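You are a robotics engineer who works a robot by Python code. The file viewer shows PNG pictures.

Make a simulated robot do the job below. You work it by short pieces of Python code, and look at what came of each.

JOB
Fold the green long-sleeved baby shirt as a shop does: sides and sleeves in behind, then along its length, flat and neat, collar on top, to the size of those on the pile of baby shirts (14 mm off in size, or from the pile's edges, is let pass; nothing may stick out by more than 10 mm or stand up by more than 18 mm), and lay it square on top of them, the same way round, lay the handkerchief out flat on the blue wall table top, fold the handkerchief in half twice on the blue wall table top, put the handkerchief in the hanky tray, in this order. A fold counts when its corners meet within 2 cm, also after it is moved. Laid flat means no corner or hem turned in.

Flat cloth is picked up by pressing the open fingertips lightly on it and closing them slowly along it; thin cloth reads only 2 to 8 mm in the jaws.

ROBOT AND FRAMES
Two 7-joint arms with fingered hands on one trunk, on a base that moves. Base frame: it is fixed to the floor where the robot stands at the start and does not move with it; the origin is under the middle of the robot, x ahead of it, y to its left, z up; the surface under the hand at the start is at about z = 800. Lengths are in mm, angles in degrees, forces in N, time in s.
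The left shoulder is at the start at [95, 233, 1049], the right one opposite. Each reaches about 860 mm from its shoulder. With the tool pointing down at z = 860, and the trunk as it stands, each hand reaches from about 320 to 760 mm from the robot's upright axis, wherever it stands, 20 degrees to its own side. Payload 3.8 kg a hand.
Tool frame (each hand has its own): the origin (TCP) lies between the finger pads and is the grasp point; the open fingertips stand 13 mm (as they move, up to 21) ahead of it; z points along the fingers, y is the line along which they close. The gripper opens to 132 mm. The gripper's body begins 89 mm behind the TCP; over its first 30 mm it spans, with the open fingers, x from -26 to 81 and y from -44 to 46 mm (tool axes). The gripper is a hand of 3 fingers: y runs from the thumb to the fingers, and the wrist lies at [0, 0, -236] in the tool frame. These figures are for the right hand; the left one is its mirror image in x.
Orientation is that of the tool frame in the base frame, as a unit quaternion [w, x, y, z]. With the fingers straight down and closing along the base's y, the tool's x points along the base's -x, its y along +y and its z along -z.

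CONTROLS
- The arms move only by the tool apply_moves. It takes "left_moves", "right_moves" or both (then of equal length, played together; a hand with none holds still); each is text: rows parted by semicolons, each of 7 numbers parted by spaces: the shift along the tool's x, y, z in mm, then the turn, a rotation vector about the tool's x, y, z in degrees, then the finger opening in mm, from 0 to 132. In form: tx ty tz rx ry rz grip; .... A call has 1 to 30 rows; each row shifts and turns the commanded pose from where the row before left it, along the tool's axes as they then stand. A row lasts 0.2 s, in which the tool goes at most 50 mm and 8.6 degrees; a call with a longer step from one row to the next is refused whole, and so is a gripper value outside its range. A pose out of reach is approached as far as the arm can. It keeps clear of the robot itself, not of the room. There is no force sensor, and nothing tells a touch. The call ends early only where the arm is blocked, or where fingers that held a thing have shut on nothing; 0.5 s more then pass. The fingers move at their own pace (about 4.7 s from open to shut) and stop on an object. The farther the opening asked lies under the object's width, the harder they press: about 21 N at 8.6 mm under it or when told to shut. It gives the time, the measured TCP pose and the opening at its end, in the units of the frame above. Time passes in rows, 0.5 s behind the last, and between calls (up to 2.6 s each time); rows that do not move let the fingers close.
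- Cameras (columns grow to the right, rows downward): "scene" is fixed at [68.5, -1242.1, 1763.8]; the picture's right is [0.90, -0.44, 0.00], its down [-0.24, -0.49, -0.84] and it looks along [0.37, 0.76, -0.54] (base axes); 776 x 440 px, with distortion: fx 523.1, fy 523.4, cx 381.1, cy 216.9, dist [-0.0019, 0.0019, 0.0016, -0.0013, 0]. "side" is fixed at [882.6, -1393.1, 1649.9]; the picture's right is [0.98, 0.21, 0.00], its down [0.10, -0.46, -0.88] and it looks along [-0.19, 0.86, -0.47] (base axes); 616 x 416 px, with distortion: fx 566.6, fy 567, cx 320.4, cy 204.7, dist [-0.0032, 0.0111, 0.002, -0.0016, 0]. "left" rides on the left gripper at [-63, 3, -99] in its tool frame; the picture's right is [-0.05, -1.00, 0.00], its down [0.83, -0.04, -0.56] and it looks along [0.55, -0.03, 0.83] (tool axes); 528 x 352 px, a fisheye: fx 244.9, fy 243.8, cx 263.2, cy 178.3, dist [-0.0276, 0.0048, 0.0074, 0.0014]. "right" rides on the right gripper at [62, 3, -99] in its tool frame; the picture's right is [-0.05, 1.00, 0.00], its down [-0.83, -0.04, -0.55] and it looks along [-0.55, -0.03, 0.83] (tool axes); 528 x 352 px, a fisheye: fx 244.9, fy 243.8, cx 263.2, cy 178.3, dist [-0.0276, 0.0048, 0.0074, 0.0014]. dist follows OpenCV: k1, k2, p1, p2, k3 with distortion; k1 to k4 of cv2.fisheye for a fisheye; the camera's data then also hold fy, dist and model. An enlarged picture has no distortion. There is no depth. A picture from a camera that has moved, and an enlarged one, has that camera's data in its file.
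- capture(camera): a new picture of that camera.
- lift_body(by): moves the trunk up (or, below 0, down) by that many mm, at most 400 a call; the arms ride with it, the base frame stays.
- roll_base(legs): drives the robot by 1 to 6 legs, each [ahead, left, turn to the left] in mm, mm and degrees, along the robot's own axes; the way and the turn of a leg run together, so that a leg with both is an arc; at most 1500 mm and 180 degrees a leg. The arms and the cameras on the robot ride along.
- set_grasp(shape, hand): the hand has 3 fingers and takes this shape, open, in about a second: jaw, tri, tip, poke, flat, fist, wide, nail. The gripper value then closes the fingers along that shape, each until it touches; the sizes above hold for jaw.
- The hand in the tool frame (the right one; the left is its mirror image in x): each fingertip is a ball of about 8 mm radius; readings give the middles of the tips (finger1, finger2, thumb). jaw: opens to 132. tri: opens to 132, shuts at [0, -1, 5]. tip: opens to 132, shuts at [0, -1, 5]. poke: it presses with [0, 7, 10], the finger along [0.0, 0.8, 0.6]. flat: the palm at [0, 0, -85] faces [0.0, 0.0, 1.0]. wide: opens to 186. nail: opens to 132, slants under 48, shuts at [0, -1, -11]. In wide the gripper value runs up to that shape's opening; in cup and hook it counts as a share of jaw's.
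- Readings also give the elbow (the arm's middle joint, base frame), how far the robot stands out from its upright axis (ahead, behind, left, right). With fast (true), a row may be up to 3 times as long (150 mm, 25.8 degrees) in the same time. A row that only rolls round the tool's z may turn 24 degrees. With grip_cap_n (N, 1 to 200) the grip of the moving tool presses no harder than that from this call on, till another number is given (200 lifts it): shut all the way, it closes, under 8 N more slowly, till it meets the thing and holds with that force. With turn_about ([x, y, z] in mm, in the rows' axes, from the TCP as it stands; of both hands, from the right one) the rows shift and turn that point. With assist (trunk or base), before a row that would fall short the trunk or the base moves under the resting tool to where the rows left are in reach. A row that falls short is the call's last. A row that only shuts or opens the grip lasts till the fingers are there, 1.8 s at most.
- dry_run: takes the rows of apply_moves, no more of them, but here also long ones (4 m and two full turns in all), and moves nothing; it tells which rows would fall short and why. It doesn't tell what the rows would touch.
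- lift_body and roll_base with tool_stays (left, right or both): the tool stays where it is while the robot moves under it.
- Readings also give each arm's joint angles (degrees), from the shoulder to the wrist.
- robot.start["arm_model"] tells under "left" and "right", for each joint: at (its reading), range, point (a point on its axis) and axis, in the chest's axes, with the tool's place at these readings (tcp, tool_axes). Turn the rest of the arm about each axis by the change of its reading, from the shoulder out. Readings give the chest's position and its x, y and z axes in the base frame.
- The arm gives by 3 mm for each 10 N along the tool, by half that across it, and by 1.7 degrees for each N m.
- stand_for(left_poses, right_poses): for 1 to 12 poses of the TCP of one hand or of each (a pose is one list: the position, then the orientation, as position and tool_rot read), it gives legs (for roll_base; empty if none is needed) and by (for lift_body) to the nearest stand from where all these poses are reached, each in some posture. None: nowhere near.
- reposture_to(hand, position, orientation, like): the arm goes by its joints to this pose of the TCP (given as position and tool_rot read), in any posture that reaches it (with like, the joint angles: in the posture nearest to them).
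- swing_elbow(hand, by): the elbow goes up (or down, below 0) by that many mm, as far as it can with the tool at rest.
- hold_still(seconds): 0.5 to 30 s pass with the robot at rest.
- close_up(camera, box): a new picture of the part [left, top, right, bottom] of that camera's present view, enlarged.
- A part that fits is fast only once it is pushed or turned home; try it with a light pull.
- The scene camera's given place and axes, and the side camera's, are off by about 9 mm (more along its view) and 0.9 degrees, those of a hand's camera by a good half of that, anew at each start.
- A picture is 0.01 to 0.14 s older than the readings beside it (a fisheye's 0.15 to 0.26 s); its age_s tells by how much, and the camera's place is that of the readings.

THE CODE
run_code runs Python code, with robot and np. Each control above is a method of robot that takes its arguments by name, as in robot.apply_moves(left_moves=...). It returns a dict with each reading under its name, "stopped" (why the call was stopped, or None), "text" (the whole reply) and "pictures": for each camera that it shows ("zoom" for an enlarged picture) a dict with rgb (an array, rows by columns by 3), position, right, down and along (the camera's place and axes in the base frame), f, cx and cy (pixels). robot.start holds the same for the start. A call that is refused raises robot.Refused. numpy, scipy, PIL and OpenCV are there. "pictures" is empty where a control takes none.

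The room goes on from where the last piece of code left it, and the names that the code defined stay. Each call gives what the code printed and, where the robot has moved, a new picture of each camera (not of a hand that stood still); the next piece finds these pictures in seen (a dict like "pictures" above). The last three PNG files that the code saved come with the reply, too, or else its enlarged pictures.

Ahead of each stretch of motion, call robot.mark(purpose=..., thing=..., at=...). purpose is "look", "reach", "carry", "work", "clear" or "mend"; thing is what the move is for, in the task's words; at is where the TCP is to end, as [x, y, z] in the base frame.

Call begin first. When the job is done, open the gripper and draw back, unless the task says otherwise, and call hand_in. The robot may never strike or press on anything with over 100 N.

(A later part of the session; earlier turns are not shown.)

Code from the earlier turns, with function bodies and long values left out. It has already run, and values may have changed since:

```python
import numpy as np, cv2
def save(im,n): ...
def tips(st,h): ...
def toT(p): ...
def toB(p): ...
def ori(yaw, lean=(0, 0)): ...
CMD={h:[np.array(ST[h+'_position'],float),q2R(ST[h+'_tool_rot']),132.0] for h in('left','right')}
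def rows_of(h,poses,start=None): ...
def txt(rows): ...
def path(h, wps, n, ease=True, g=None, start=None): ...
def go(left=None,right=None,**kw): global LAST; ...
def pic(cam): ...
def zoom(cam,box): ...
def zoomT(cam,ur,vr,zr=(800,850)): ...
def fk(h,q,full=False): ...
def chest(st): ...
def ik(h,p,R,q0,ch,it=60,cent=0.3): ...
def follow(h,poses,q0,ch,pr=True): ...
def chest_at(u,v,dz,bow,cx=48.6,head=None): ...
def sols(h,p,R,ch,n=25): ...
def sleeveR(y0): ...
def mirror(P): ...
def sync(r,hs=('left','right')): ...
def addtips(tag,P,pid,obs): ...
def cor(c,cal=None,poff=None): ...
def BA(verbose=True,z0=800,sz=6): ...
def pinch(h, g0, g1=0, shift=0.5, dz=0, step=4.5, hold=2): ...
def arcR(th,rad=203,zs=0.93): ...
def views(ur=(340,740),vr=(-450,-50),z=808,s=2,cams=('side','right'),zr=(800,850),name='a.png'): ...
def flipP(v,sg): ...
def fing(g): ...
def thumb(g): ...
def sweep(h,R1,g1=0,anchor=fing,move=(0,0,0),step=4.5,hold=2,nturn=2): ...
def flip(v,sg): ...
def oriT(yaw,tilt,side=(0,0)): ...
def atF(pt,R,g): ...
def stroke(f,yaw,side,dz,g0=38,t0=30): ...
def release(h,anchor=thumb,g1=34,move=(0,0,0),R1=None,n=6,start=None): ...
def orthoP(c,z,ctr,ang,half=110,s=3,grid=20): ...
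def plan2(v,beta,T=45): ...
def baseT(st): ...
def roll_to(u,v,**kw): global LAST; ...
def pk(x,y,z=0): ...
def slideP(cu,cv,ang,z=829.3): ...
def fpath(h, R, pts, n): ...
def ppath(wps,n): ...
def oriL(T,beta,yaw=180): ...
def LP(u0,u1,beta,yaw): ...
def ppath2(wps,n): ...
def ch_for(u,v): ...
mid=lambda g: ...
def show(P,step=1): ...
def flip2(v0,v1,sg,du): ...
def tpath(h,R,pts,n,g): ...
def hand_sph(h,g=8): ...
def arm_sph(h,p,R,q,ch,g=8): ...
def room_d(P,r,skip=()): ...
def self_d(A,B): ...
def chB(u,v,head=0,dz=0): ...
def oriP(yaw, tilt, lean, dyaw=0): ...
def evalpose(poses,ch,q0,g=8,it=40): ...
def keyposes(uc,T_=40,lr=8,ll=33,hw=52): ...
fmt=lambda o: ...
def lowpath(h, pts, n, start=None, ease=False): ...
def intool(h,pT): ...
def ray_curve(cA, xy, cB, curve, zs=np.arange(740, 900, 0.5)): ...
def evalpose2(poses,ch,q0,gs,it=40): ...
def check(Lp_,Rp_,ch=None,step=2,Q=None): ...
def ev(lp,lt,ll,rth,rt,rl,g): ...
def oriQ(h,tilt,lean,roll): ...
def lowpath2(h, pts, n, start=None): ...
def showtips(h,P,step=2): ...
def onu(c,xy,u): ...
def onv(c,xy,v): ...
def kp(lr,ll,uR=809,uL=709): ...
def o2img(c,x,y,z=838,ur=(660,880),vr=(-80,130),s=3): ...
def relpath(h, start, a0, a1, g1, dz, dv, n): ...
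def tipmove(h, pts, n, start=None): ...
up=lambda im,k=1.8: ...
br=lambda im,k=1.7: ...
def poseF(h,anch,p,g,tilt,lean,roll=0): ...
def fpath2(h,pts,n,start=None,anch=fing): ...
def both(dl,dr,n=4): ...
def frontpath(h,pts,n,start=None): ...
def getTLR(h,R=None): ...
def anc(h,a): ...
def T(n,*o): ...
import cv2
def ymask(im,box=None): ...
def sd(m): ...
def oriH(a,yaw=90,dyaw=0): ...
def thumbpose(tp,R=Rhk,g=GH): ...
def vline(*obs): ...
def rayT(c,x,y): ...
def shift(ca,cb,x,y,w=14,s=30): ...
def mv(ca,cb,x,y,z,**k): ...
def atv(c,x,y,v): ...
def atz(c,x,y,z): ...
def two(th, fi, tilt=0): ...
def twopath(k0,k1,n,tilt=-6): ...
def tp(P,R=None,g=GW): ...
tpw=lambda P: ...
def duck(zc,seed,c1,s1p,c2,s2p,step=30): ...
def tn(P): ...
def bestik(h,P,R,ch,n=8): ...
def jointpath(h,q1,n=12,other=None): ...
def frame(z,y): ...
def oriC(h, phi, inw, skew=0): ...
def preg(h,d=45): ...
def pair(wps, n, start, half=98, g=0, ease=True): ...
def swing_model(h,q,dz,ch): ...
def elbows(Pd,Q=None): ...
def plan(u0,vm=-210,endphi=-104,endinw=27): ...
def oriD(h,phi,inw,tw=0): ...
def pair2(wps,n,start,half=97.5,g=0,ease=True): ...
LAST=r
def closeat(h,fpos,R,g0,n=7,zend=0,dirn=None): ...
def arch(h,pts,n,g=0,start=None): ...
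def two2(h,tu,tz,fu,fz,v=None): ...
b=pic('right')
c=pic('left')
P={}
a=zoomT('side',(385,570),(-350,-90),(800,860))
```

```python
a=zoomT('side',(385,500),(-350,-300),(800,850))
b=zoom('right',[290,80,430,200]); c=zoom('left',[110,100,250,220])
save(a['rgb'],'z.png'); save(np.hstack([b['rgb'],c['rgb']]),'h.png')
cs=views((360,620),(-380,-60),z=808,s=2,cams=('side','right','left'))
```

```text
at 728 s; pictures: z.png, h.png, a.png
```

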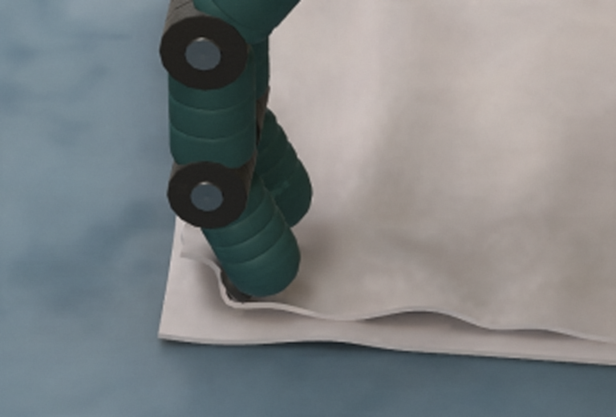

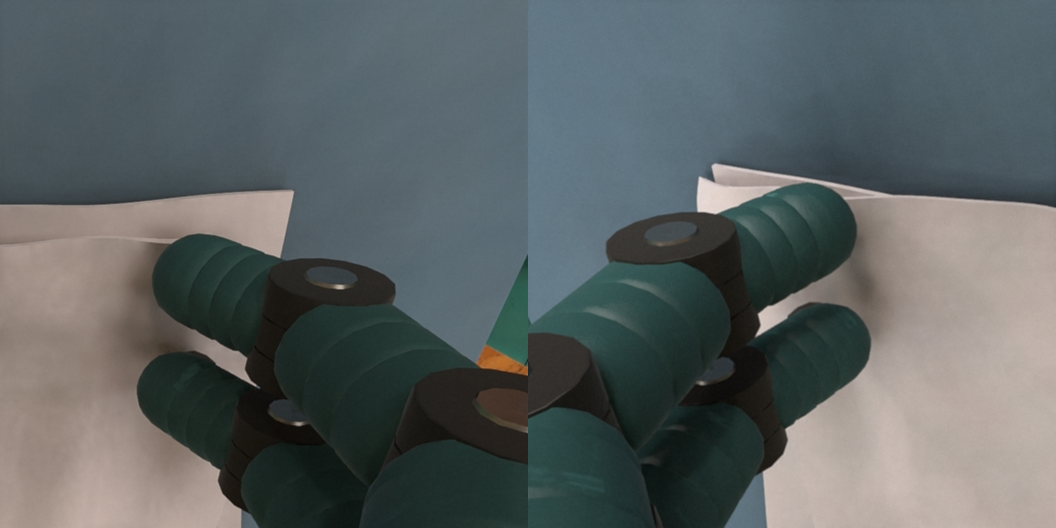

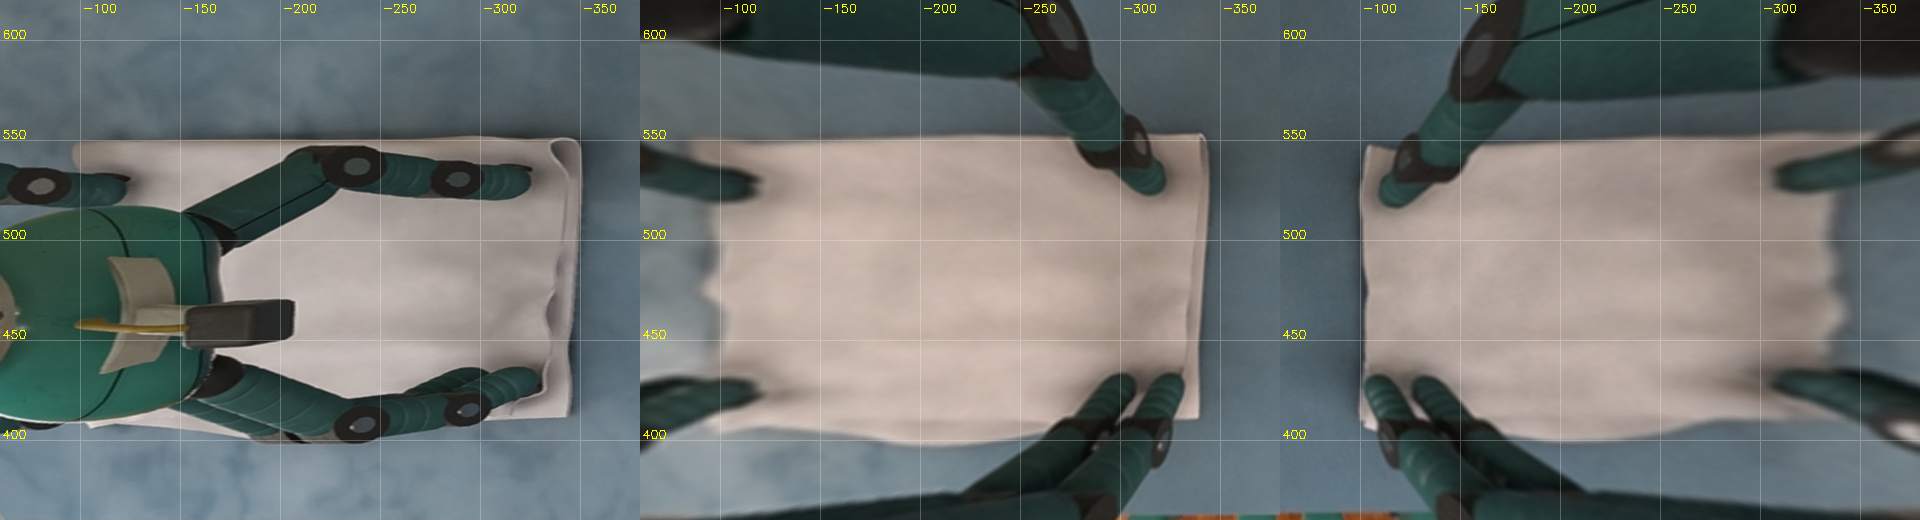

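```python
P={}
for h in ('left','right'):
    rows=[]
    for fu,fz in zip(np.linspace(424,404,6),[816.8,816.4,816,815.8,815.6,815.4]): rows.append(two2(h,524,812.4,fu,fz))
    P[h]=rows
print([round(r[2]) for r in P['left']])
r=go(left=P['left'],right=P['right'],grip_cap_n=14)
for h in ('left','right'): print(h,[toT(p).round(1) for p in tips(LAST,h)])
a=zoomT('side',(385,500),(-350,-300),(800,850))
b=zoom('right',[300,80,440,200]); c=zoom('left',[100,100,240,220])
save(a['rgb'],'z.png'); save(np.hstack([b['rgb'],c['rgb']]),'h.png')
```

```text
[83, 87, 91, 95, 99, 103]
t 729.3
left T [ 464.2 -117.6  818.7] err [ 0.4 -0.1  0.2] rot err 0.2 w 102.2 tips [[-12.0, 59.4, 6.0], [11.7, 58.9, 5.7], [0.5, -60.8, 4.1]] tipz [814.7 815.  812.5] q [133.6, 66.7, -102.2, 117.0, -75.7, 71.0, 74.0]
right T [ 464.3 -316.3  818.4] err [ 0.5  0.2 -0.1] rot err 0.2 w 103.4 tips [[11.8, 58.7, 6.4], [-12.2, 58.7, 5.7], [-0.4, -64.3, 2.5]] tipz [813.8 814.6 813.9] q [132.9, 53.1, -98.0, 109.8, -75.0, 71.9, 79.3]
left [array([ 404.6, -105.5,  814.7]), array([ 405.1, -129.2,  815. ]), array([ 524.8, -118.1,  812.5])]
right [array([ 405.4, -328. ,  813.8]), array([ 405.5, -304. ,  814.6]), array([ 528.5, -315.9,  813.9])]
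at 729 s; pictures: scene, right, left, side, z.png, h.png
```

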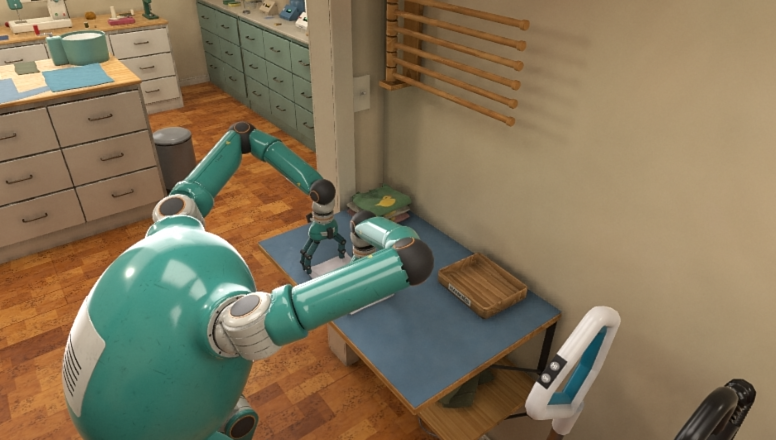

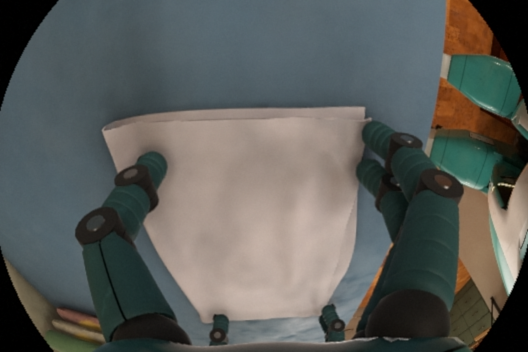

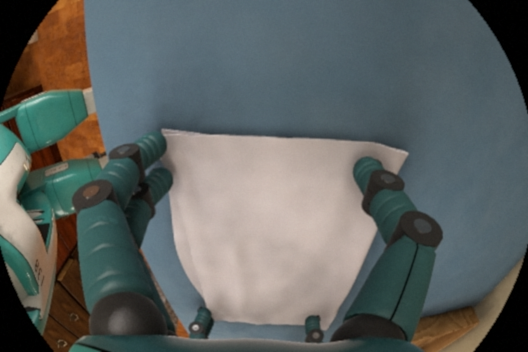

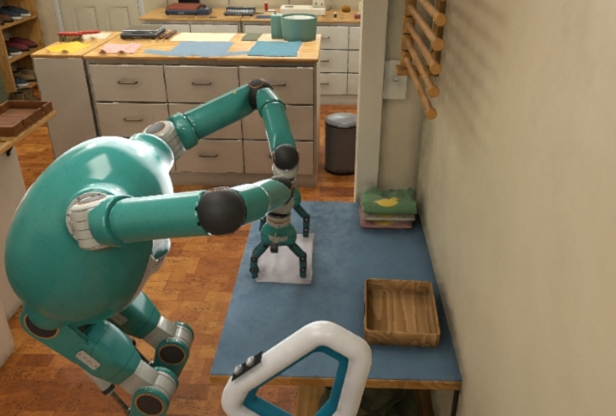

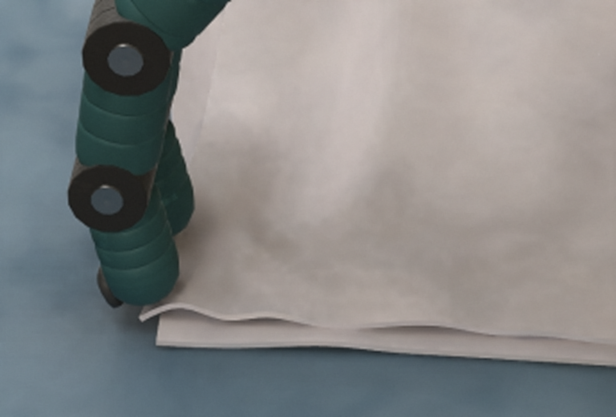

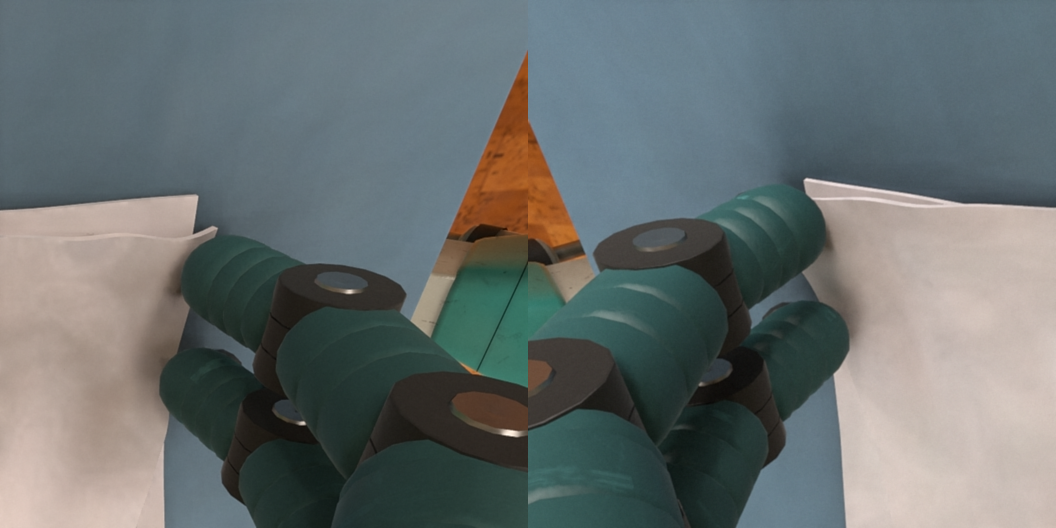

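```python
pl=toT(CMD['left'][0]); pr=toT(CMD['right'][0])
n=22
gl=np.r_[[103,103],np.linspace(100,28,n-2)]
PL=path('left',[(pl+[0,0,22],ori(90)),((440,-115,868),ori(135)),((421,-120,875),ori(180))],n,g=gl)
PR=path('right',[(pr+[0,0,22],ori(90)),((520,-255,868),ori(135)),((540,-120,875),ori(180))],n,g=gl)
Q=check(PL,PR,step=2)
d=robot.dry_run(left_moves=txt(rows_of('left',PL)),right_moves=txt(rows_of('right',PR))); print(d['text'])
```

```text
1 {'left': (0.0, 26, 'table', 20), 'right': (0.0, 33, 'table', 22), 'self': 103} [132, 68, -97, 118, -77, 75, 76] [133, 54, -94, 111, -76, 75, 81]
3 {'left': (0.0, 25, 'table', 33), 'right': (0.0, 34, 'table', 35), 'self': 100} [131, 69, -93, 119, -77, 77, 83] [132, 54, -91, 110, -76, 78, 72]
5 {'left': (0.0, 24, 'table', 42), 'right': (0.0, 34, 'table', 43), 'self': 91} [131, 70, -91, 120, -76, 79, 94] [131, 52, -89, 105, -75, 81, 60]
7 {'left': (0.0, 23, 'table', 47), 'right': (0.0, 33, 'table', 49), 'self': 80} [130, 70, -90, 121, -76, 80, 104] [131, 48, -87, 99, -75, 82, 47]
9 {'left': (0.0, 22, 'table', 51), 'right': (0.0, 31, 'table', 52), 'self': 70} [130, 71, -89, 122, -75, 81, 115] [131, 44, -87, 93, -75, 84, 35]
11 {'left': (0.0, 21, 'table', 53), 'right': (0.0, 31, 'table', 54), 'self': 57} [131, 71, -88, 123, -75, 81, 126] [132, 40, -86, 88, -75, 84, 24]
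13 {'left': (0.0, 20, 'table', 56), 'right': (0.0, 30, 'table', 56), 'self': 43} [131, 72, -89, 124, -75, 81, 137] [132, 36, -86, 83, -74, 85, 14]
15 {'left': (0.0, 19, 'table', 58), 'right': (0.0, 30, 'table', 58), 'self': 30} [133, 72, -90, 125, -74, 80, 148] [133, 30, -86, 77, -74, 85, 4]
17 {'left': (0.0, 14, 'table', 59), 'right': (0.0, 29, 'table', 59), 'self': 22} [135, 72, -92, 126, -73, 79, 158] [134, 25, -86, 70, -73, 86, -7]
19 {'left': (0.0, 5, 'table', 60), 'right': (0.0, 28, 'table', 60), 'self': 18} [138, 72, -95, 126, -72, 77, 167] [135, 19, -86, 61, -73, 87, -17]
21 {'left': (0.0, 1, 'table', 60), 'right': (0.0, 28, 'table', 60), 'self': 14} [140, 71, -98, 127, -72, 76, 171] [135, 16, -87, 57, -72, 87, -22]
every row is in reach
left fingertips at the last pose, as now bent (base frame): [[435.0, -101.0, 869.0], [459.0, -96.0, 869.0], [425.0, 19.0, 871.0]]
right fingertips at the last pose, as now bent (base frame): [[576.0, -74.0, 869.0], [552.0, -78.0, 869.0], [541.0, 45.0, 872.0]]
at 729 s; pictures: scene, side
```

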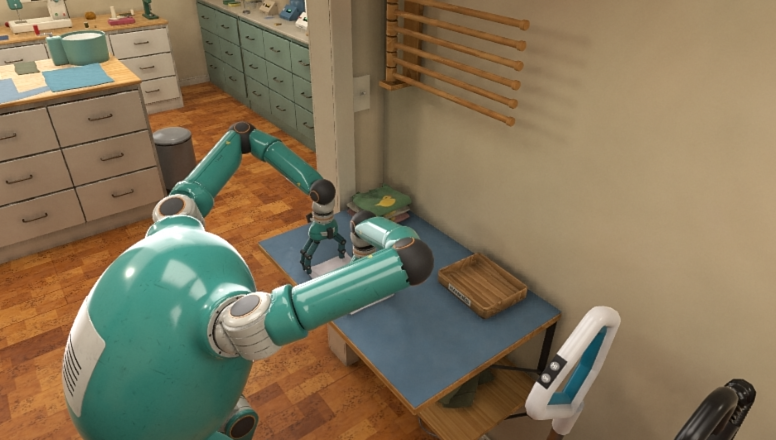

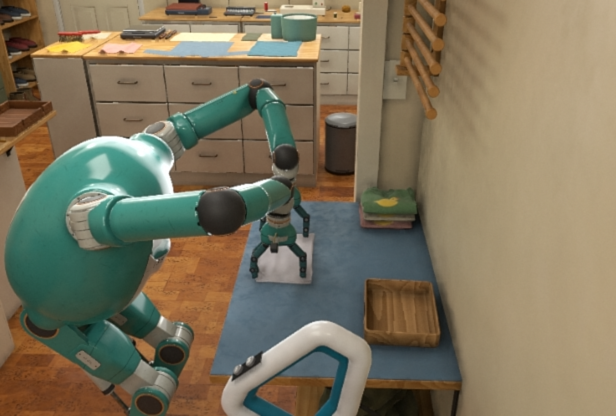

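```python
ch=chest(LAST)
def scan(ul,ur_,yl,yr,ll=(0,0),lr=(0,0),ch=ch,vs=(-120,-170,-220,-270,-320),zs=(818,870,900,870,825)):
    Q={'left':np.array(LAST['left_joint angles']),'right':np.array(LAST['right_joint angles'])}
    Q['left']=Q['left'].copy(); Q['right']=Q['right'].copy()
    Q['left'][6]+=(yl-90); Q['right'][6]-=(yr-90)
    for v,z in zip(vs,zs):
        o,Q,c=evalpose2({'left':((ul,v,z),ori(yl,ll)),'right':((ur_,v,z),ori(yr,lr))},ch,Q,{'left':20,'right':20},it=60)
        print(v,fmt(o),np.round(Q['left']).astype(int).tolist(),np.round(Q['right']).astype(int).tolist(),np.round(toT(c[0])),np.round(toT(c[2])))
print('yaw180 left near'); scan(421,538,180,180,(-3,0),(3,0))
print('yaw0 right near'); scan(538,421,0,0,(3,0),(-3,0))
print([j['range'] for j in robot.start['arm_model']['left']['joints']] if 'joints' in robot.start['arm_model']['left'] else robot.start['arm_model']['left'])
```

```text
yaw180 left near
-120 {'left': (27.0, 0, 'table', 2), 'right': (0.0, 32, 'table', 2), 'self': 31} [137, 69, -105, 130, -83, 68, 172] [131, 14, -91, 55, -70, 83, -24] [ 380. -193. 1054.] [ 472. -275. 1062.]
-170 {'left': (11.9, 0, 'table', 54), 'right': (0.0, 29, 'table', 54), 'self': 33} [157, 58, -117, 125, -67, 60, 172] [135, 25, -89, 67, -68, 86, -22] [ 370. -242. 1106.] [ 464. -326. 1111.]
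-220 {'left': (4.0, 0, 'table', 84), 'right': (0.0, 28, 'table', 84), 'self': 33} [163, 50, -116, 118, -58, 60, 172] [136, 34, -89, 75, -67, 87, -23] [ 361. -291. 1136.] [ 455. -375. 1138.]
-270 {'left': (0.5, 0, 'table', 54), 'right': (0.0, 31, 'table', 54), 'self': 33} [165, 36, -122, 112, -52, 51, 172] [132, 42, -90, 84, -70, 84, -23] [ 352. -341. 1106.] [ 446. -424. 1113.]
-320 {'left': (0.0, 3, 'table', 9), 'right': (0.0, 34, 'table', 9), 'self': 31} [167, 21, -129, 104, -40, 41, 167] [127, 49, -91, 91, -75, 81, -24] [ 343. -390. 1061.] [ 436. -472. 1073.]
yaw0 right near
-120 {'left': (0.0, 37, 'table', 2), 'right': (0.0, 5, 'table', 2), 'self': 27} [126, 61, -94, 98, -75, 78, -27] [163, 11, -124, 91, -38, 47, 167] [ 492. -153. 1069.] [ 380. -193. 1054.]
-170 {'left': (0.0, 31, 'table', 54), 'right': (0.0, 3, 'table', 54), 'self': 31} [130, 55, -90, 93, -71, 84, -24] [165, 24, -120, 100, -44, 52, 169] [ 486. -199. 1113.] [ 370. -242. 1106.]
-220 {'left': (0.0, 28, 'table', 84), 'right': (0.0, 0, 'table', 84), 'self': 33} [134, 47, -89, 87, -68, 87, -22] [163, 37, -114, 108, -52, 59, 172] [ 479. -247. 1139.] [ 361. -291. 1136.]
-270 {'left': (0.0, 31, 'table', 54), 'right': (1.8, 0, 'table', 54), 'self': 36} [133, 39, -90, 81, -70, 84, -20] [162, 43, -119, 116, -58, 54, 172] [ 473. -296. 1112.] [ 352. -341. 1106.]
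-320 {'left': (0.0, 33, 'table', 9), 'right': (7.3, 0, 'table', 9), 'self': 37} [130, 29, -90, 73, -73, 82, -19] [160, 46, -128, 123, -66, 46, 172] [ 465. -345. 1071.] [ 343. -390. 1061.]
{'at': [136.54, 61.59, -79.38, 93.84, -67.82, 98.14, -26.01], 'range': [[-66.0, 170.0], [-23.0, 147.0], [-147.0, 147.0], [2.0, 144.0], [-164.0, 164.0], [-115.0, 115.0], [-172.0, 172.0]], 'point': [[20.0, 173.9, 0.0], [34.0, 232.5, 33.6], [81.6, 282.3, 101.5], [202.5, 373.3, 271.6], [246.8, 302.2, 325.7], [308.7, 122.4, 395.0], [336.2, 122.3, 347.4]], 'axis': [[0.0, -0.9553, -0.2955], [-0.7258, -0.2033, 0.6571], [-0.4914, -0.5153, -0.7022], [0.8021, 0.0464, -0.5954], [-0.3057, 0.8883, -0.3426], [0.7779, 0.4406, 0.4482], [-0.5002, 0.0024, 0.8659]], 'slides': [False, False, False, False, False, False, False], 'tcp': [426.9, 121.9, 190.4], 'tool_axes': [[-0.8659, -0.0022, -0.5002], [-0.0008, 1.0, -0.0032], [0.5002, -0.0024, -0.8659]]}
at 729 s; pictures: none, as the robot has not moved
```

```python
print('a left near 0, right far 180'); scan(421,538,0,180,(-5,0),(5,0))
print('b right near 180, left far 0'); scan(538,421,0,180,(5,0),(-5,0))
print('c left near 150, right far 180'); scan(424,538,150,180,(-3,0),(3,0))
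print('d right near 30, left far 0'); scan(538,424,0,30,(3,0),(-3,0))
```

```text
a left near 0, right far 180
-120 {'left': (0.0, 12, 'table', 2), 'right': (0.0, 31, 'table', 2), 'self': 18} [127, 70, -92, 132, -88, 75, 0] [131, 13, -92, 52, -68, 84, -26] [ 444. -202.  926.] [ 518. -219.  952.]
-170 {'left': (0.0, 17, 'table', 54), 'right': (0.0, 28, 'table', 54), 'self': 18} [131, 62, -84, 127, -80, 81, 3] [135, 24, -90, 64, -66, 87, -24] [ 435. -251.  978.] [ 509. -268. 1004.]
-220 {'left': (0.0, 24, 'table', 84), 'right': (0.0, 27, 'table', 84), 'self': 18} [135, 54, -82, 120, -76, 84, 6] [136, 33, -90, 73, -65, 88, -25] [ 426. -301. 1008.] [ 500. -317. 1034.]
-270 {'left': (0.0, 30, 'table', 54), 'right': (0.0, 30, 'table', 54), 'self': 18} [134, 44, -84, 114, -80, 82, 9] [133, 41, -91, 82, -68, 85, -25] [ 417. -350.  978.] [ 491. -367. 1004.]
-320 {'left': (0.0, 36, 'table', 9), 'right': (0.0, 34, 'table', 9), 'self': 18} [131, 33, -87, 107, -85, 79, 12] [127, 48, -91, 89, -73, 81, -26] [ 407. -399.  933.] [ 481. -416.  959.]
b right near 180, left far 0
-120 {'left': (0.0, 36, 'table', 2), 'right': (0.0, 36, 'table', 2), 'self': 18} [126, 60, -94, 96, -73, 79, -29] [134, 20, -89, 93, -82, 77, 9] [ 518. -219.  952.] [ 443. -208.  926.]
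-170 {'left': (0.0, 30, 'table', 54), 'right': (0.0, 33, 'table', 54), 'self': 18} [131, 54, -91, 91, -69, 85, -26] [136, 31, -84, 102, -79, 82, 8] [ 509. -268. 1004.] [ 434. -257.  978.]
-220 {'left': (0.0, 27, 'table', 84), 'right': (0.0, 31, 'table', 84), 'self': 18} [135, 47, -90, 85, -66, 88, -24] [137, 40, -82, 109, -76, 84, 7] [ 500. -317. 1034.] [ 425. -306. 1008.]
-270 {'left': (0.0, 30, 'table', 54), 'right': (0.0, 26, 'table', 54), 'self': 18} [133, 38, -90, 79, -68, 85, -22] [133, 49, -84, 118, -80, 82, 6] [ 491. -367. 1004.] [ 415. -356.  978.]
-320 {'left': (0.0, 33, 'table', 9), 'right': (0.0, 19, 'table', 9), 'self': 18} [130, 28, -91, 71, -70, 82, -21] [126, 56, -87, 125, -87, 79, 5] [ 481. -416.  959.] [ 406. -405.  933.]
c left near 150, right far 180
-120 {'left': (0.0, 14, 'table', 2), 'right': (0.0, 32, 'table', 2), 'self': 29} [128, 70, -94, 130, -85, 74, 147] [131, 14, -91, 55, -70, 83, -24] [ 383. -194. 1054.] [ 472. -275. 1062.]
-170 {'left': (0.0, 19, 'table', 54), 'right': (0.0, 29, 'table', 54), 'self': 31} [135, 62, -90, 125, -77, 78, 150] [135, 25, -89, 67, -68, 86, -22] [ 373. -243. 1106.] [ 464. -326. 1111.]
-220 {'left': (0.0, 20, 'table', 84), 'right': (0.0, 28, 'table', 84), 'self': 30} [141, 54, -90, 118, -71, 79, 152] [136, 34, -89, 75, -67, 87, -23] [ 364. -292. 1136.] [ 455. -375. 1138.]
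-270 {'left': (0.0, 17, 'table', 54), 'right': (0.0, 31, 'table', 54), 'self': 30} [141, 44, -93, 112, -73, 74, 155] [132, 42, -90, 84, -70, 84, -23] [ 355. -341. 1106.] [ 446. -424. 1113.]
-320 {'left': (0.0, 14, 'table', 9), 'right': (0.0, 34, 'table', 9), 'self': 29} [139, 33, -97, 105, -76, 70, 158] [127, 49, -91, 91, -75, 81, -24] [ 346. -390. 1061.] [ 436. -472. 1073.]
d right near 30, left far 0
-120 {'left': (0.0, 37, 'table', 2), 'right': (0.0, 17, 'table', 2), 'self': 25} [126, 61, -94, 98, -75, 78, -27] [140, 20, -96, 91, -74, 71, 155] [ 492. -153. 1069.] [ 383. -194. 1054.]
-170 {'left': (0.0, 31, 'table', 54), 'right': (0.0, 19, 'table', 54), 'self': 28} [130, 55, -90, 93, -71, 84, -24] [144, 31, -94, 100, -70, 73, 153] [ 486. -199. 1113.] [ 373. -243. 1106.]
-220 {'left': (0.0, 28, 'table', 84), 'right': (0.0, 20, 'table', 84), 'self': 30} [134, 47, -89, 87, -68, 87, -22] [144, 41, -92, 107, -69, 76, 152] [ 479. -247. 1139.] [ 364. -292. 1136.]
-270 {'left': (0.0, 31, 'table', 54), 'right': (0.0, 20, 'table', 54), 'self': 33} [133, 39, -90, 81, -70, 84, -20] [140, 49, -93, 116, -74, 75, 152] [ 473. -296. 1112.] [ 355. -341. 1106.]
-320 {'left': (0.0, 33, 'table', 9), 'right': (0.0, 20, 'table', 9), 'self': 35} [130, 29, -90, 73, -73, 82, -19] [132, 56, -93, 123, -83, 74, 152] [ 465. -345. 1071.] [ 346. -390. 1061.]
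at 729 s; pictures: none, as the robot has not moved
```

```python
RN=ori(180,(-4,0)); RF=ori(0,(5,0))
n=22
gl=np.r_[[103,103],np.linspace(100,30,n-2)]
PL=path('left',[(pl+[0,0,20],ori(90)),((510,-112,862),ori(45,(3,0))),((540,-120,868),RF)],n,g=gl)
PR=path('right',[(pr+[0,0,20],ori(90)),((428,-255,862),ori(135,(-2,0))),((419,-120,868),RN)],n,g=gl)
Q=check(PL,PR,step=2)
d=robot.dry_run(left_moves=txt(rows_of('left',PL)),right_moves=txt(rows_of('right',PR))); print(d['text'])
```

```text
1 {'left': (0.0, 26, 'table', 20), 'right': (0.0, 33, 'table', 21), 'self': 103} [132, 68, -97, 118, -77, 75, 76] [133, 54, -94, 111, -76, 75, 81]
3 {'left': (0.0, 26, 'table', 30), 'right': (0.0, 32, 'table', 32), 'self': 100} [130, 69, -93, 118, -77, 78, 68] [132, 54, -91, 112, -77, 78, 74]
5 {'left': (0.0, 29, 'table', 37), 'right': (0.0, 32, 'table', 38), 'self': 92} [129, 69, -90, 115, -76, 80, 56] [131, 53, -88, 112, -77, 80, 66]
7 {'left': (0.0, 33, 'table', 41), 'right': (0.0, 31, 'table', 42), 'self': 85} [128, 68, -88, 111, -75, 82, 43] [132, 50, -86, 113, -77, 80, 59]
9 {'left': (0.0, 32, 'table', 44), 'right': (0.0, 31, 'table', 45), 'self': 80} [127, 67, -88, 108, -74, 83, 31] [132, 47, -85, 113, -78, 81, 52]
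11 {'left': (0.0, 30, 'table', 46), 'right': (0.0, 33, 'table', 47), 'self': 74} [127, 66, -87, 105, -74, 85, 19] [132, 43, -84, 111, -78, 82, 44]
13 {'left': (0.0, 30, 'table', 48), 'right': (0.0, 33, 'table', 49), 'self': 66} [127, 65, -87, 102, -73, 85, 7] [133, 39, -84, 109, -78, 82, 36]
15 {'left': (0.0, 29, 'table', 50), 'right': (0.0, 32, 'table', 50), 'self': 58} [127, 64, -87, 100, -73, 86, -4] [134, 34, -83, 105, -78, 83, 28]
17 {'left': (0.0, 29, 'table', 52), 'right': (0.0, 32, 'table', 51), 'self': 32} [127, 63, -87, 97, -72, 86, -15] [135, 29, -83, 100, -78, 83, 19]
19 {'left': (0.0, 28, 'table', 52), 'right': (0.0, 32, 'table', 52), 'self': 21} [127, 62, -88, 95, -72, 87, -25] [136, 24, -83, 94, -78, 83, 11]
21 {'left': (0.0, 28, 'table', 52), 'right': (0.0, 32, 'table', 52), 'self': 20} [128, 61, -89, 95, -71, 87, -30] [136, 22, -83, 92, -78, 83, 7]
every row is in reach
left fingertips at the last pose, as now bent (base frame): [[554.0, 42.0, 861.0], [530.0, 37.0, 863.0], [564.0, -77.0, 864.0]]
right fingertips at the last pose, as now bent (base frame): [[457.0, -96.0, 863.0], [434.0, -100.0, 861.0], [423.0, 23.0, 865.0]]
at 729 s; pictures: scene, side
```

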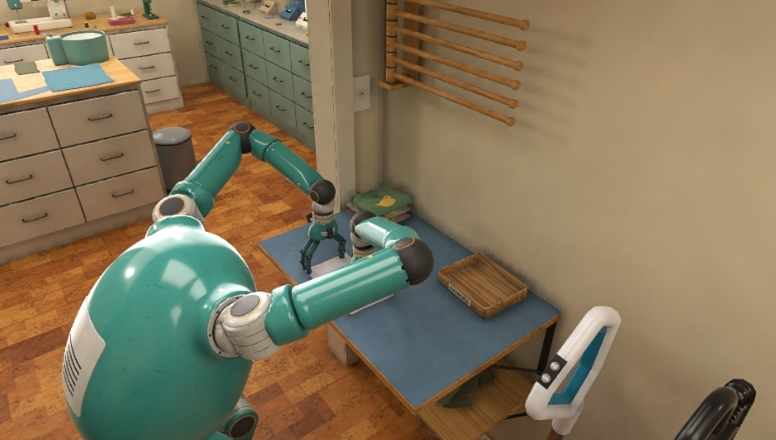

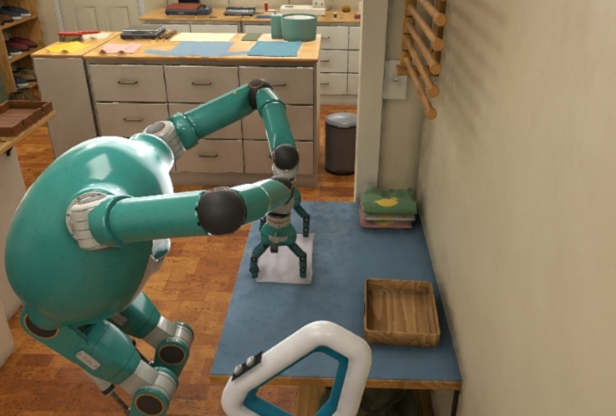

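```python
robot.mark(purpose='reach',thing='handkerchief',at=[float(x) for x in toB((419,-120,818))])
r=go(left=PL,right=PR,grip_cap_n=14)
cs=views((370,600),(-380,-60),z=807,s=2,cams=('side','right','left'))
```

```text
t 734.2
left T [ 540.  -119.9  868. ] err [-0.   0.1  0. ] rot err 0.3 w 31.4 tips [[-11.8, 24.1, 5.0], [11.7, 23.8, 5.3], [0.1, -22.7, 4.2]] tipz [862.  863.8 863.8] q [129.3, 61.0, -91.0, 94.3, -69.9, 85.5, -30.3]
right T [ 419.2 -119.4  867.6] err [ 0.2  0.6 -0.4] rot err 0.2 w 30.7 tips [[11.8, 24.5, 4.6], [-12.2, 22.2, 5.6], [0.0, -23.1, 4.1]] tipz [863.8 861.1 863.5] q [138.2, 22.3, -85.5, 91.7, -76.3, 80.8, 6.4]
at 734 s; pictures: scene, right, left, side, a.png
```

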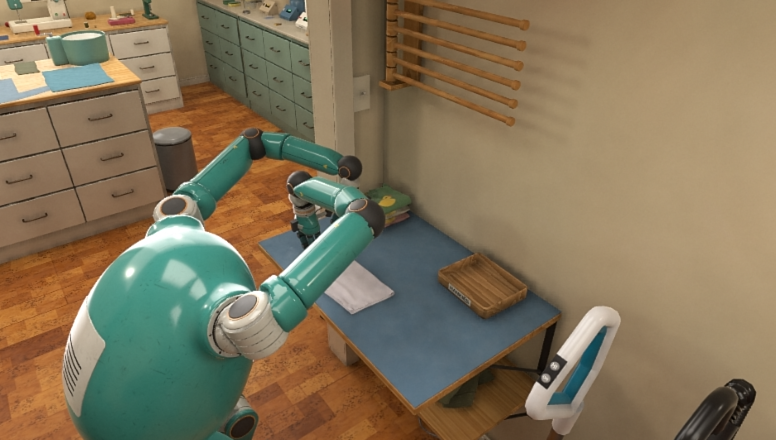

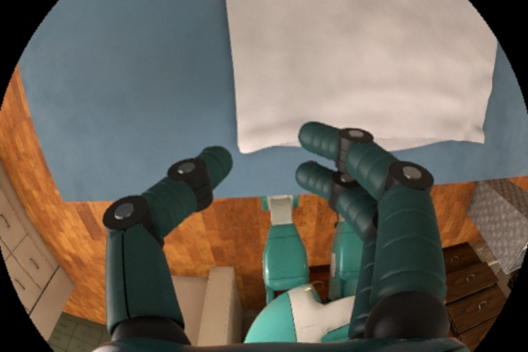

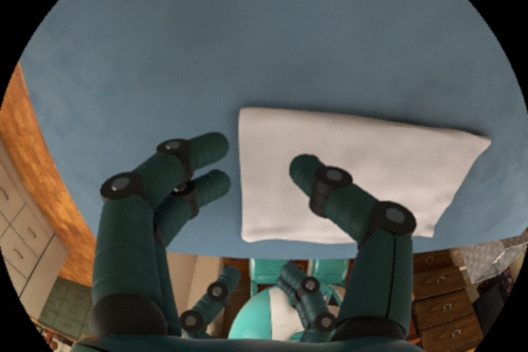

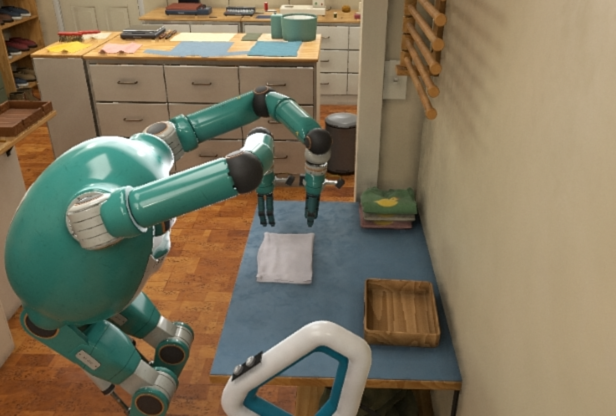

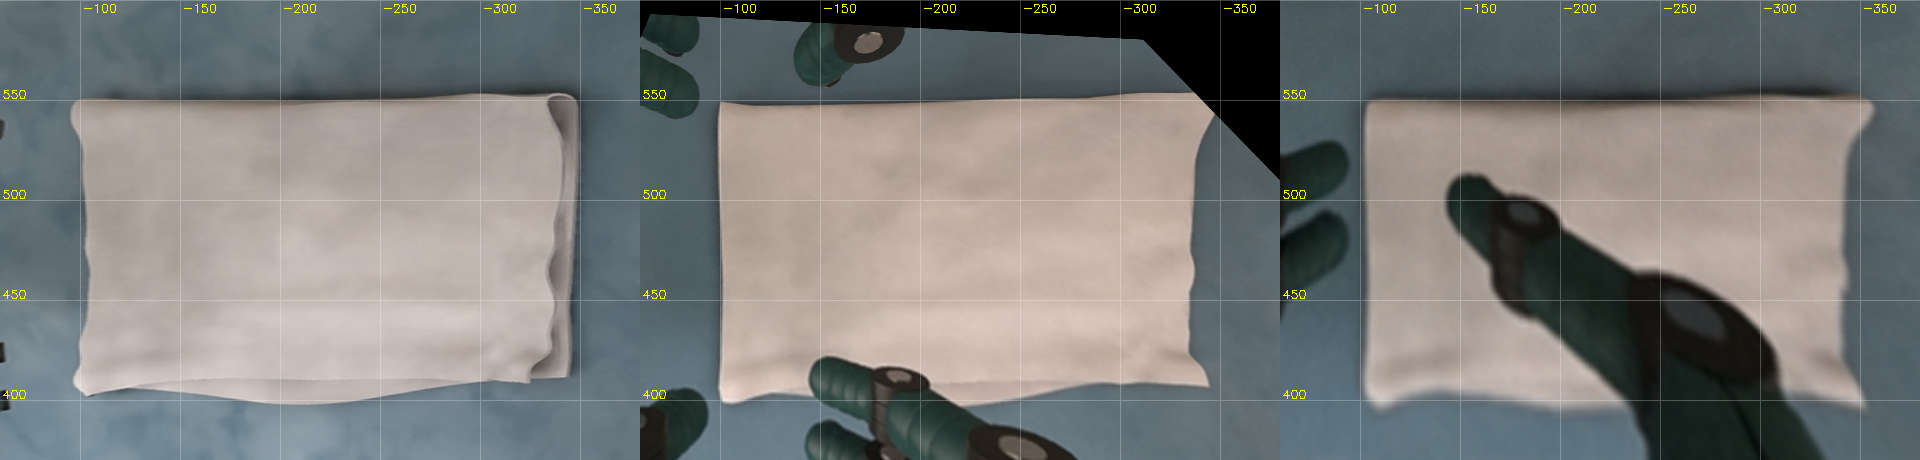

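```python
a=zoomT('side',(390,450),(-350,-305),(800,835)); b=zoomT('scene',(390,450),(-350,-305),(800,835)); c=zoomT('right',(390,450),(-350,-305),(800,835))
d=zoomT('right',(385,450),(-135,-85),(800,830)); e=zoomT('side',(385,450),(-135,-85),(800,830)); f=zoomT('left',(500,570),(-135,-85),(800,830))
def row(cs_,H=420):
    ims=[cv2.resize(x['rgb'],(int(x['rgb'].shape[1]*H/x['rgb'].shape[0]),H)) for x in cs_]; print([ (i.shape[1], round(x['rgb'].shape[0]/H,3)) for i,x in zip(ims,cs_)]); return np.hstack(ims)
save(row([a,b,c]),'a.png'); save(row([d,e,f]),'b.png')
```

```text
[(620, 0.993), (735, 1.055), (420, 1.257)]
[(420, 1.257), (620, 0.993), (420, 1.257)]
at 734 s; pictures: a.png, b.png
```

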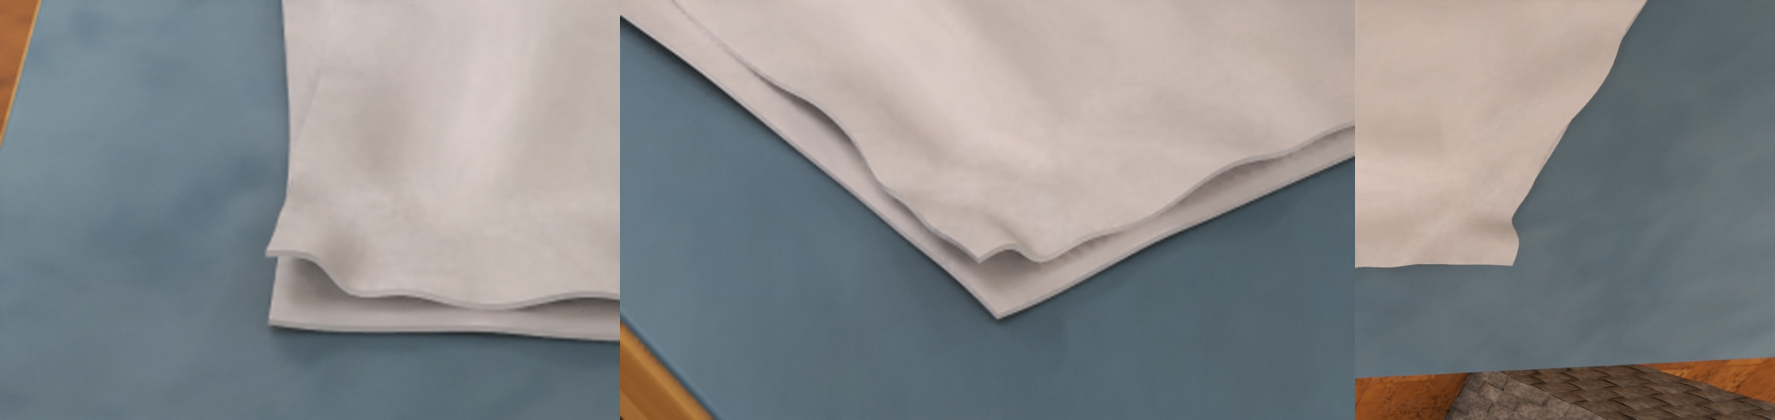

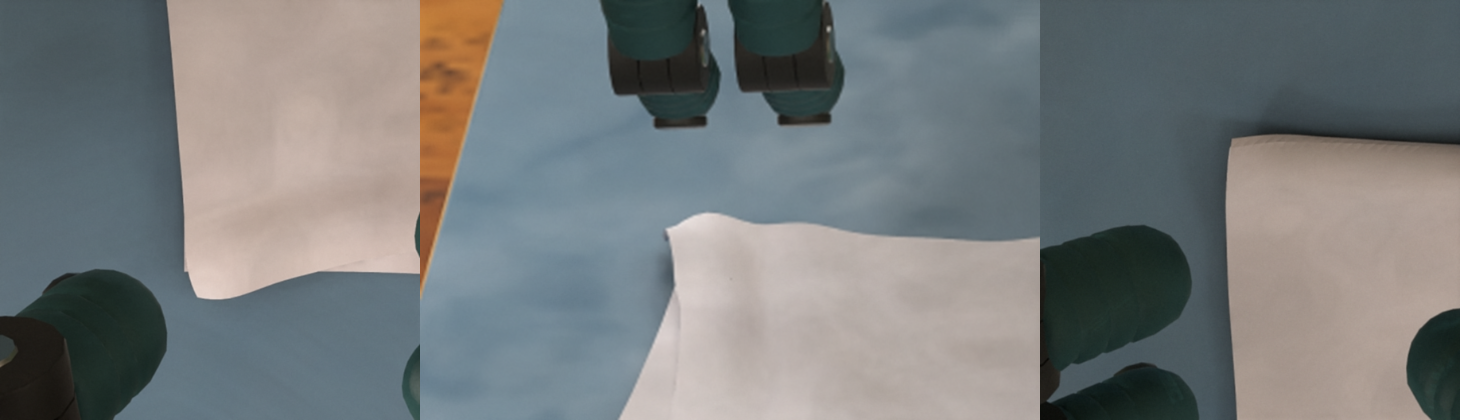

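```python
T('upper right',(a,267*0.993,251*0.993),(b,(980-620)*1.055,261*1.055),(c,(1513-1355)*1.257,264*1.257))
print('lower right',atz(a,270*0.993,322*0.993,804),atz(b,(999-620)*1.055,317*1.055,804))
T('upper left',(d,197*1.257,296*1.257),(e,(669-420)*0.993,229*0.993))
T('lower left',(d,185*1.257,270*1.257),(e,(666-420)*0.993,236*0.993))
print('far left', atz(f,(1232-1040)*1.257,139*1.257,808), atz(f,(1227-1040)*1.257,200*1.257,812), atz(f,(1236-1040)*1.257,410*1.257,808))
print('near left hem', atz(d,185*1.257,215*1.257,809),atz(d,177*1.257,130*1.257,807),atz(d,167*1.257,5*1.257,807))
print('near hem', atz(d,365*1.257,261*1.257,808),atz(d,410*1.257,272*1.257,805))
```

```text
upper right [ 410.6 -334.6  814.6] [0.3 0.3 0.5]
lower right [ 411.6 -339.7  804. ] [ 411.6 -339.3  804. ]
upper left [ 401.2 -101.6  806.9] [1.8 1.8]
lower left [402.4 -98.8 802.5] [0.6 0.6]
far left [ 549.1 -104.3  808. ] [ 538.6 -103.5  812. ] [ 482.8 -104.1  808. ]
near left hem [ 416.8 -100.9  809. ] [ 432.1 -100.8  807. ] [ 453.1 -101.4  807. ]
near hem [ 405.5 -134.6  808. ] [ 401.5 -143.8  805. ]
at 734 s; pictures: none, as the robot has not moved
```

```python
RN=ori(180,(-4,0)); RF=ori(0,(6,0))
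def pinchpose(h,R,u,vin,z,g):
    # pose with the inner tip (right: fingers, left: thumb) at (u,vin,z)
    loc=fing(g) if h=='right' else thumb(g)
    loc=np.array([0,loc[1],4.6])
    return (toB((u,vin,z))-R@loc,R,float(g))
G0=36.7
pN=pinchpose('right',RN,421.5,-157.5,813.4,G0); pF=pinchpose('left',RF,533,-160.5,812.6,G0)
PR=path('right',[(toT(pN[0])+[0,0,14],RN),(toT(pN[0]),RN)],9,g=G0)
PL=path('left',[(toT(pF[0])+[0,0,14],RF),(toT(pF[0]),RF)],9,g=G0)
Q=check(PL,PR,step=4)
d=robot.dry_run(left_moves=txt(rows_of('left',PL)),right_moves=txt(rows_of('right',PR))); print(d['text'][:60])
if 'every row' in d['text']:
    r=go(left=PL,right=PR,grip_cap_n=14)
    for h in ('left','right'): print(h,[toT(p).round(1) for p in tips(LAST,h)])
    a=zoomT('right',(385,470),(-190,-70),(800,830)); b=zoomT('left',(490,575),(-190,-70),(800,830)); c=zoomT('side',(385,570),(-190,-90),(800,850))
    save(row([a,b,c]),'a.png')
```

```text
3 {'left': (0.0, 32, 'table', 31), 'right': (0.0, 34, 'table', 31), 'self': 15} [127, 60, -91, 95, -71, 83, -28] [136, 23, -86, 94, -79, 80, 7]
7 {'left': (0.0, 34, 'table', 4), 'right': (0.0, 37, 'table', 5), 'self': 13} [125, 58, -92, 95, -73, 81, -28] [133, 22, -88, 94, -82, 78, 8]
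8 {'left': (0.0, 34, 'table', 1), 'right': (0.0, 37, 'table', 2), 'self': 13} [124, 58, -91, 95, -73, 81, -28] [132, 22, -87, 94, -83, 78, 8]
every row is in reach
left fingertips at the last pose, as n
t 736.4
left T [ 533.9 -133.3  818.5] err [ 0.4 -0.1  1.3] rot err 0.2 w 38.2 tips [[-11.8, 25.9, 5.2], [12.1, 25.7, 5.1], [1.0, -27.2, 3.7]] tipz [812.2 814.7 814.9] q [124.8, 58.2, -92.1, 95.3, -73.3, 80.8, -27.9]
right T [ 421.4 -130.1  818.8] err [0.3 0.7 0.8] rot err 0.1 w 37.7 tips [[12.6, 26.9, 4.6], [-12.3, 25.7, 5.5], [0.0, -27.2, 4.4]] tipz [815.1 812.4 814.5] q [133.8, 22.4, -88.9, 94.3, -81.1, 76.9, 8.1]
left [array([ 545.2, -107.4,  812.2]), array([ 521.4, -107.5,  814.7]), array([ 532.4, -160.5,  814.9])]
right [array([ 434.3, -157. ,  815.1]), array([ 409.5, -155.8,  812.4]), array([ 421.8, -102.9,  814.5])]
[(420, 1.257), (420, 1.257), (620, 0.993)]
at 736 s; pictures: scene, right, left, side, a.png
```

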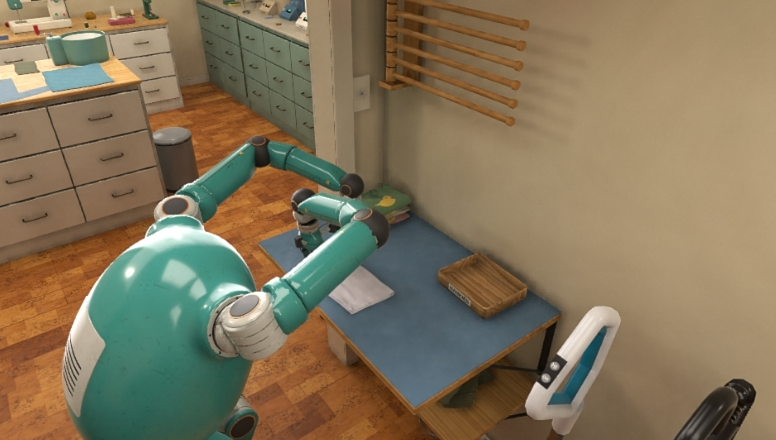

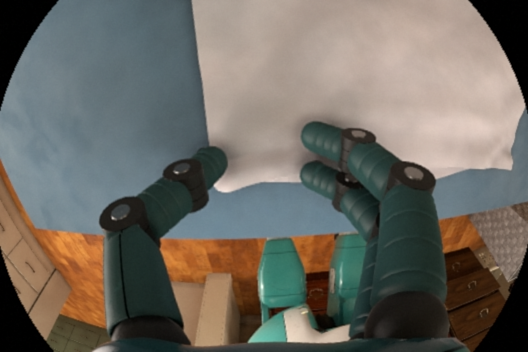

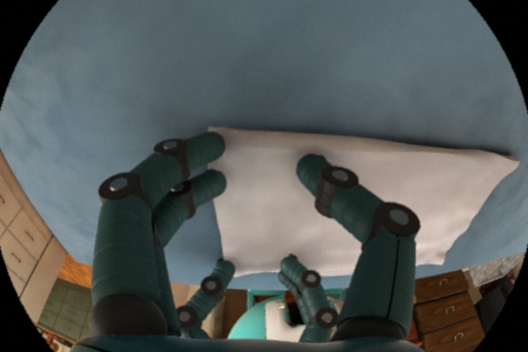

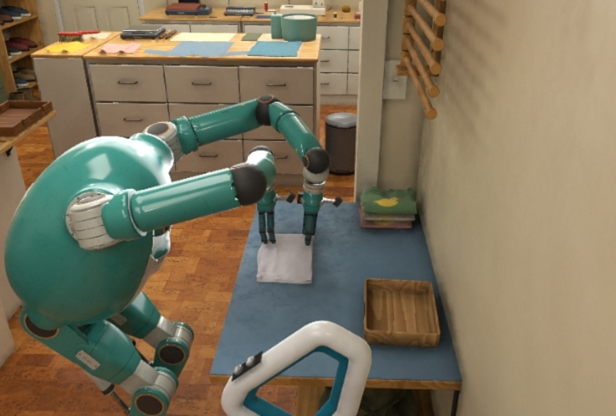

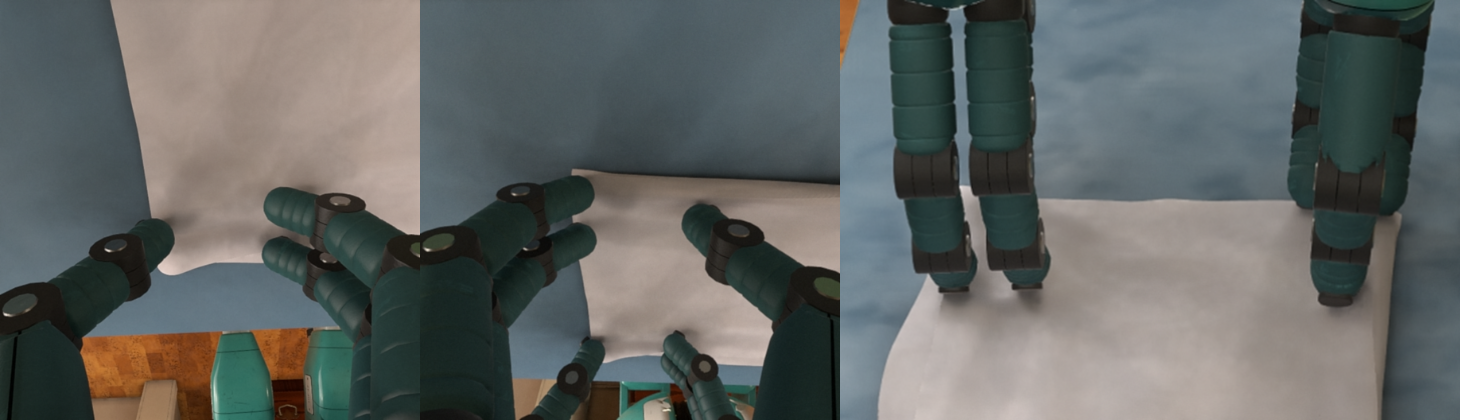

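```python
def closing(h,R,u,vin,z0,z1,g0,n=10,yend=5.0):
    out=[]; s=1 if h=='right' else -1
    y0=abs((fing(g0) if h=='right' else thumb(g0))[1])
    for k in range(1,n+1):
        a=k/n; g=g0*(1-a); y=y0+(yend-y0)*a
        out.append((toB((u,vin,z0+(z1-z0)*min(1,a*1.5)))-R@np.array([0,s*y,4.6]),R,float(g)))
    return out+[out[-1]]
PR=closing('right',RN,421.5,-157.5,812.9,810.8,G0,yend=7); PL=closing('left',RF,533,-160.5,812.4,810.3,G0,yend=8)
robot.mark(purpose='work',thing='handkerchief',at=[float(x) for x in toB((427,-291,822))])
r=go(left=PL,right=PR,grip_cap_n=14)
for h in ('left','right'): print(h,[toT(p).round(1) for p in tips(LAST,h)])
a=zoomT('right',(385,470),(-200,-100),(800,830)); b=zoomT('left',(490,575),(-200,-100),(800,830)); c=zoomT('side',(385,570),(-200,-90),(800,850))
save(row([a,b,c]),'a.png')
```

```text
t 739.0
left T [ 533.5 -151.9  816.7] err [-0.   0.6  1.8] rot err 0.2 w 7.0 tips [[-11.2, 7.3, 3.5], [11.0, 7.9, 4.0], [-0.4, -7.4, 1.7]] tipz [812.1 813.9 815. ] q [124.9, 55.4, -91.7, 94.1, -73.3, 80.8, -26.3]
right T [ 421.4 -149.5  816.8] err [0.2 1.  1.4] rot err 0.3 w 7.2 tips [[12.2, 8.6, 3.7], [-12.1, 7.0, 2.7], [0.0, -6.9, 1.0]] tipz [813.9 813.2 815.8] q [133.2, 25.7, -89.2, 98.4, -81.9, 76.4, 8.7]
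left [array([ 544.3, -144.6,  812.1]), array([ 522.1, -144. ,  813.9]), array([ 533.7, -159.3,  815. ])]
right [array([ 433.8, -158.2,  813.9]), array([ 409.5, -156.5,  813.2]), array([ 421.5, -142.6,  815.8])]
[(420, 1.257), (420, 1.257), (620, 0.993)]
at 739 s; pictures: scene, right, left, side, a.png
```

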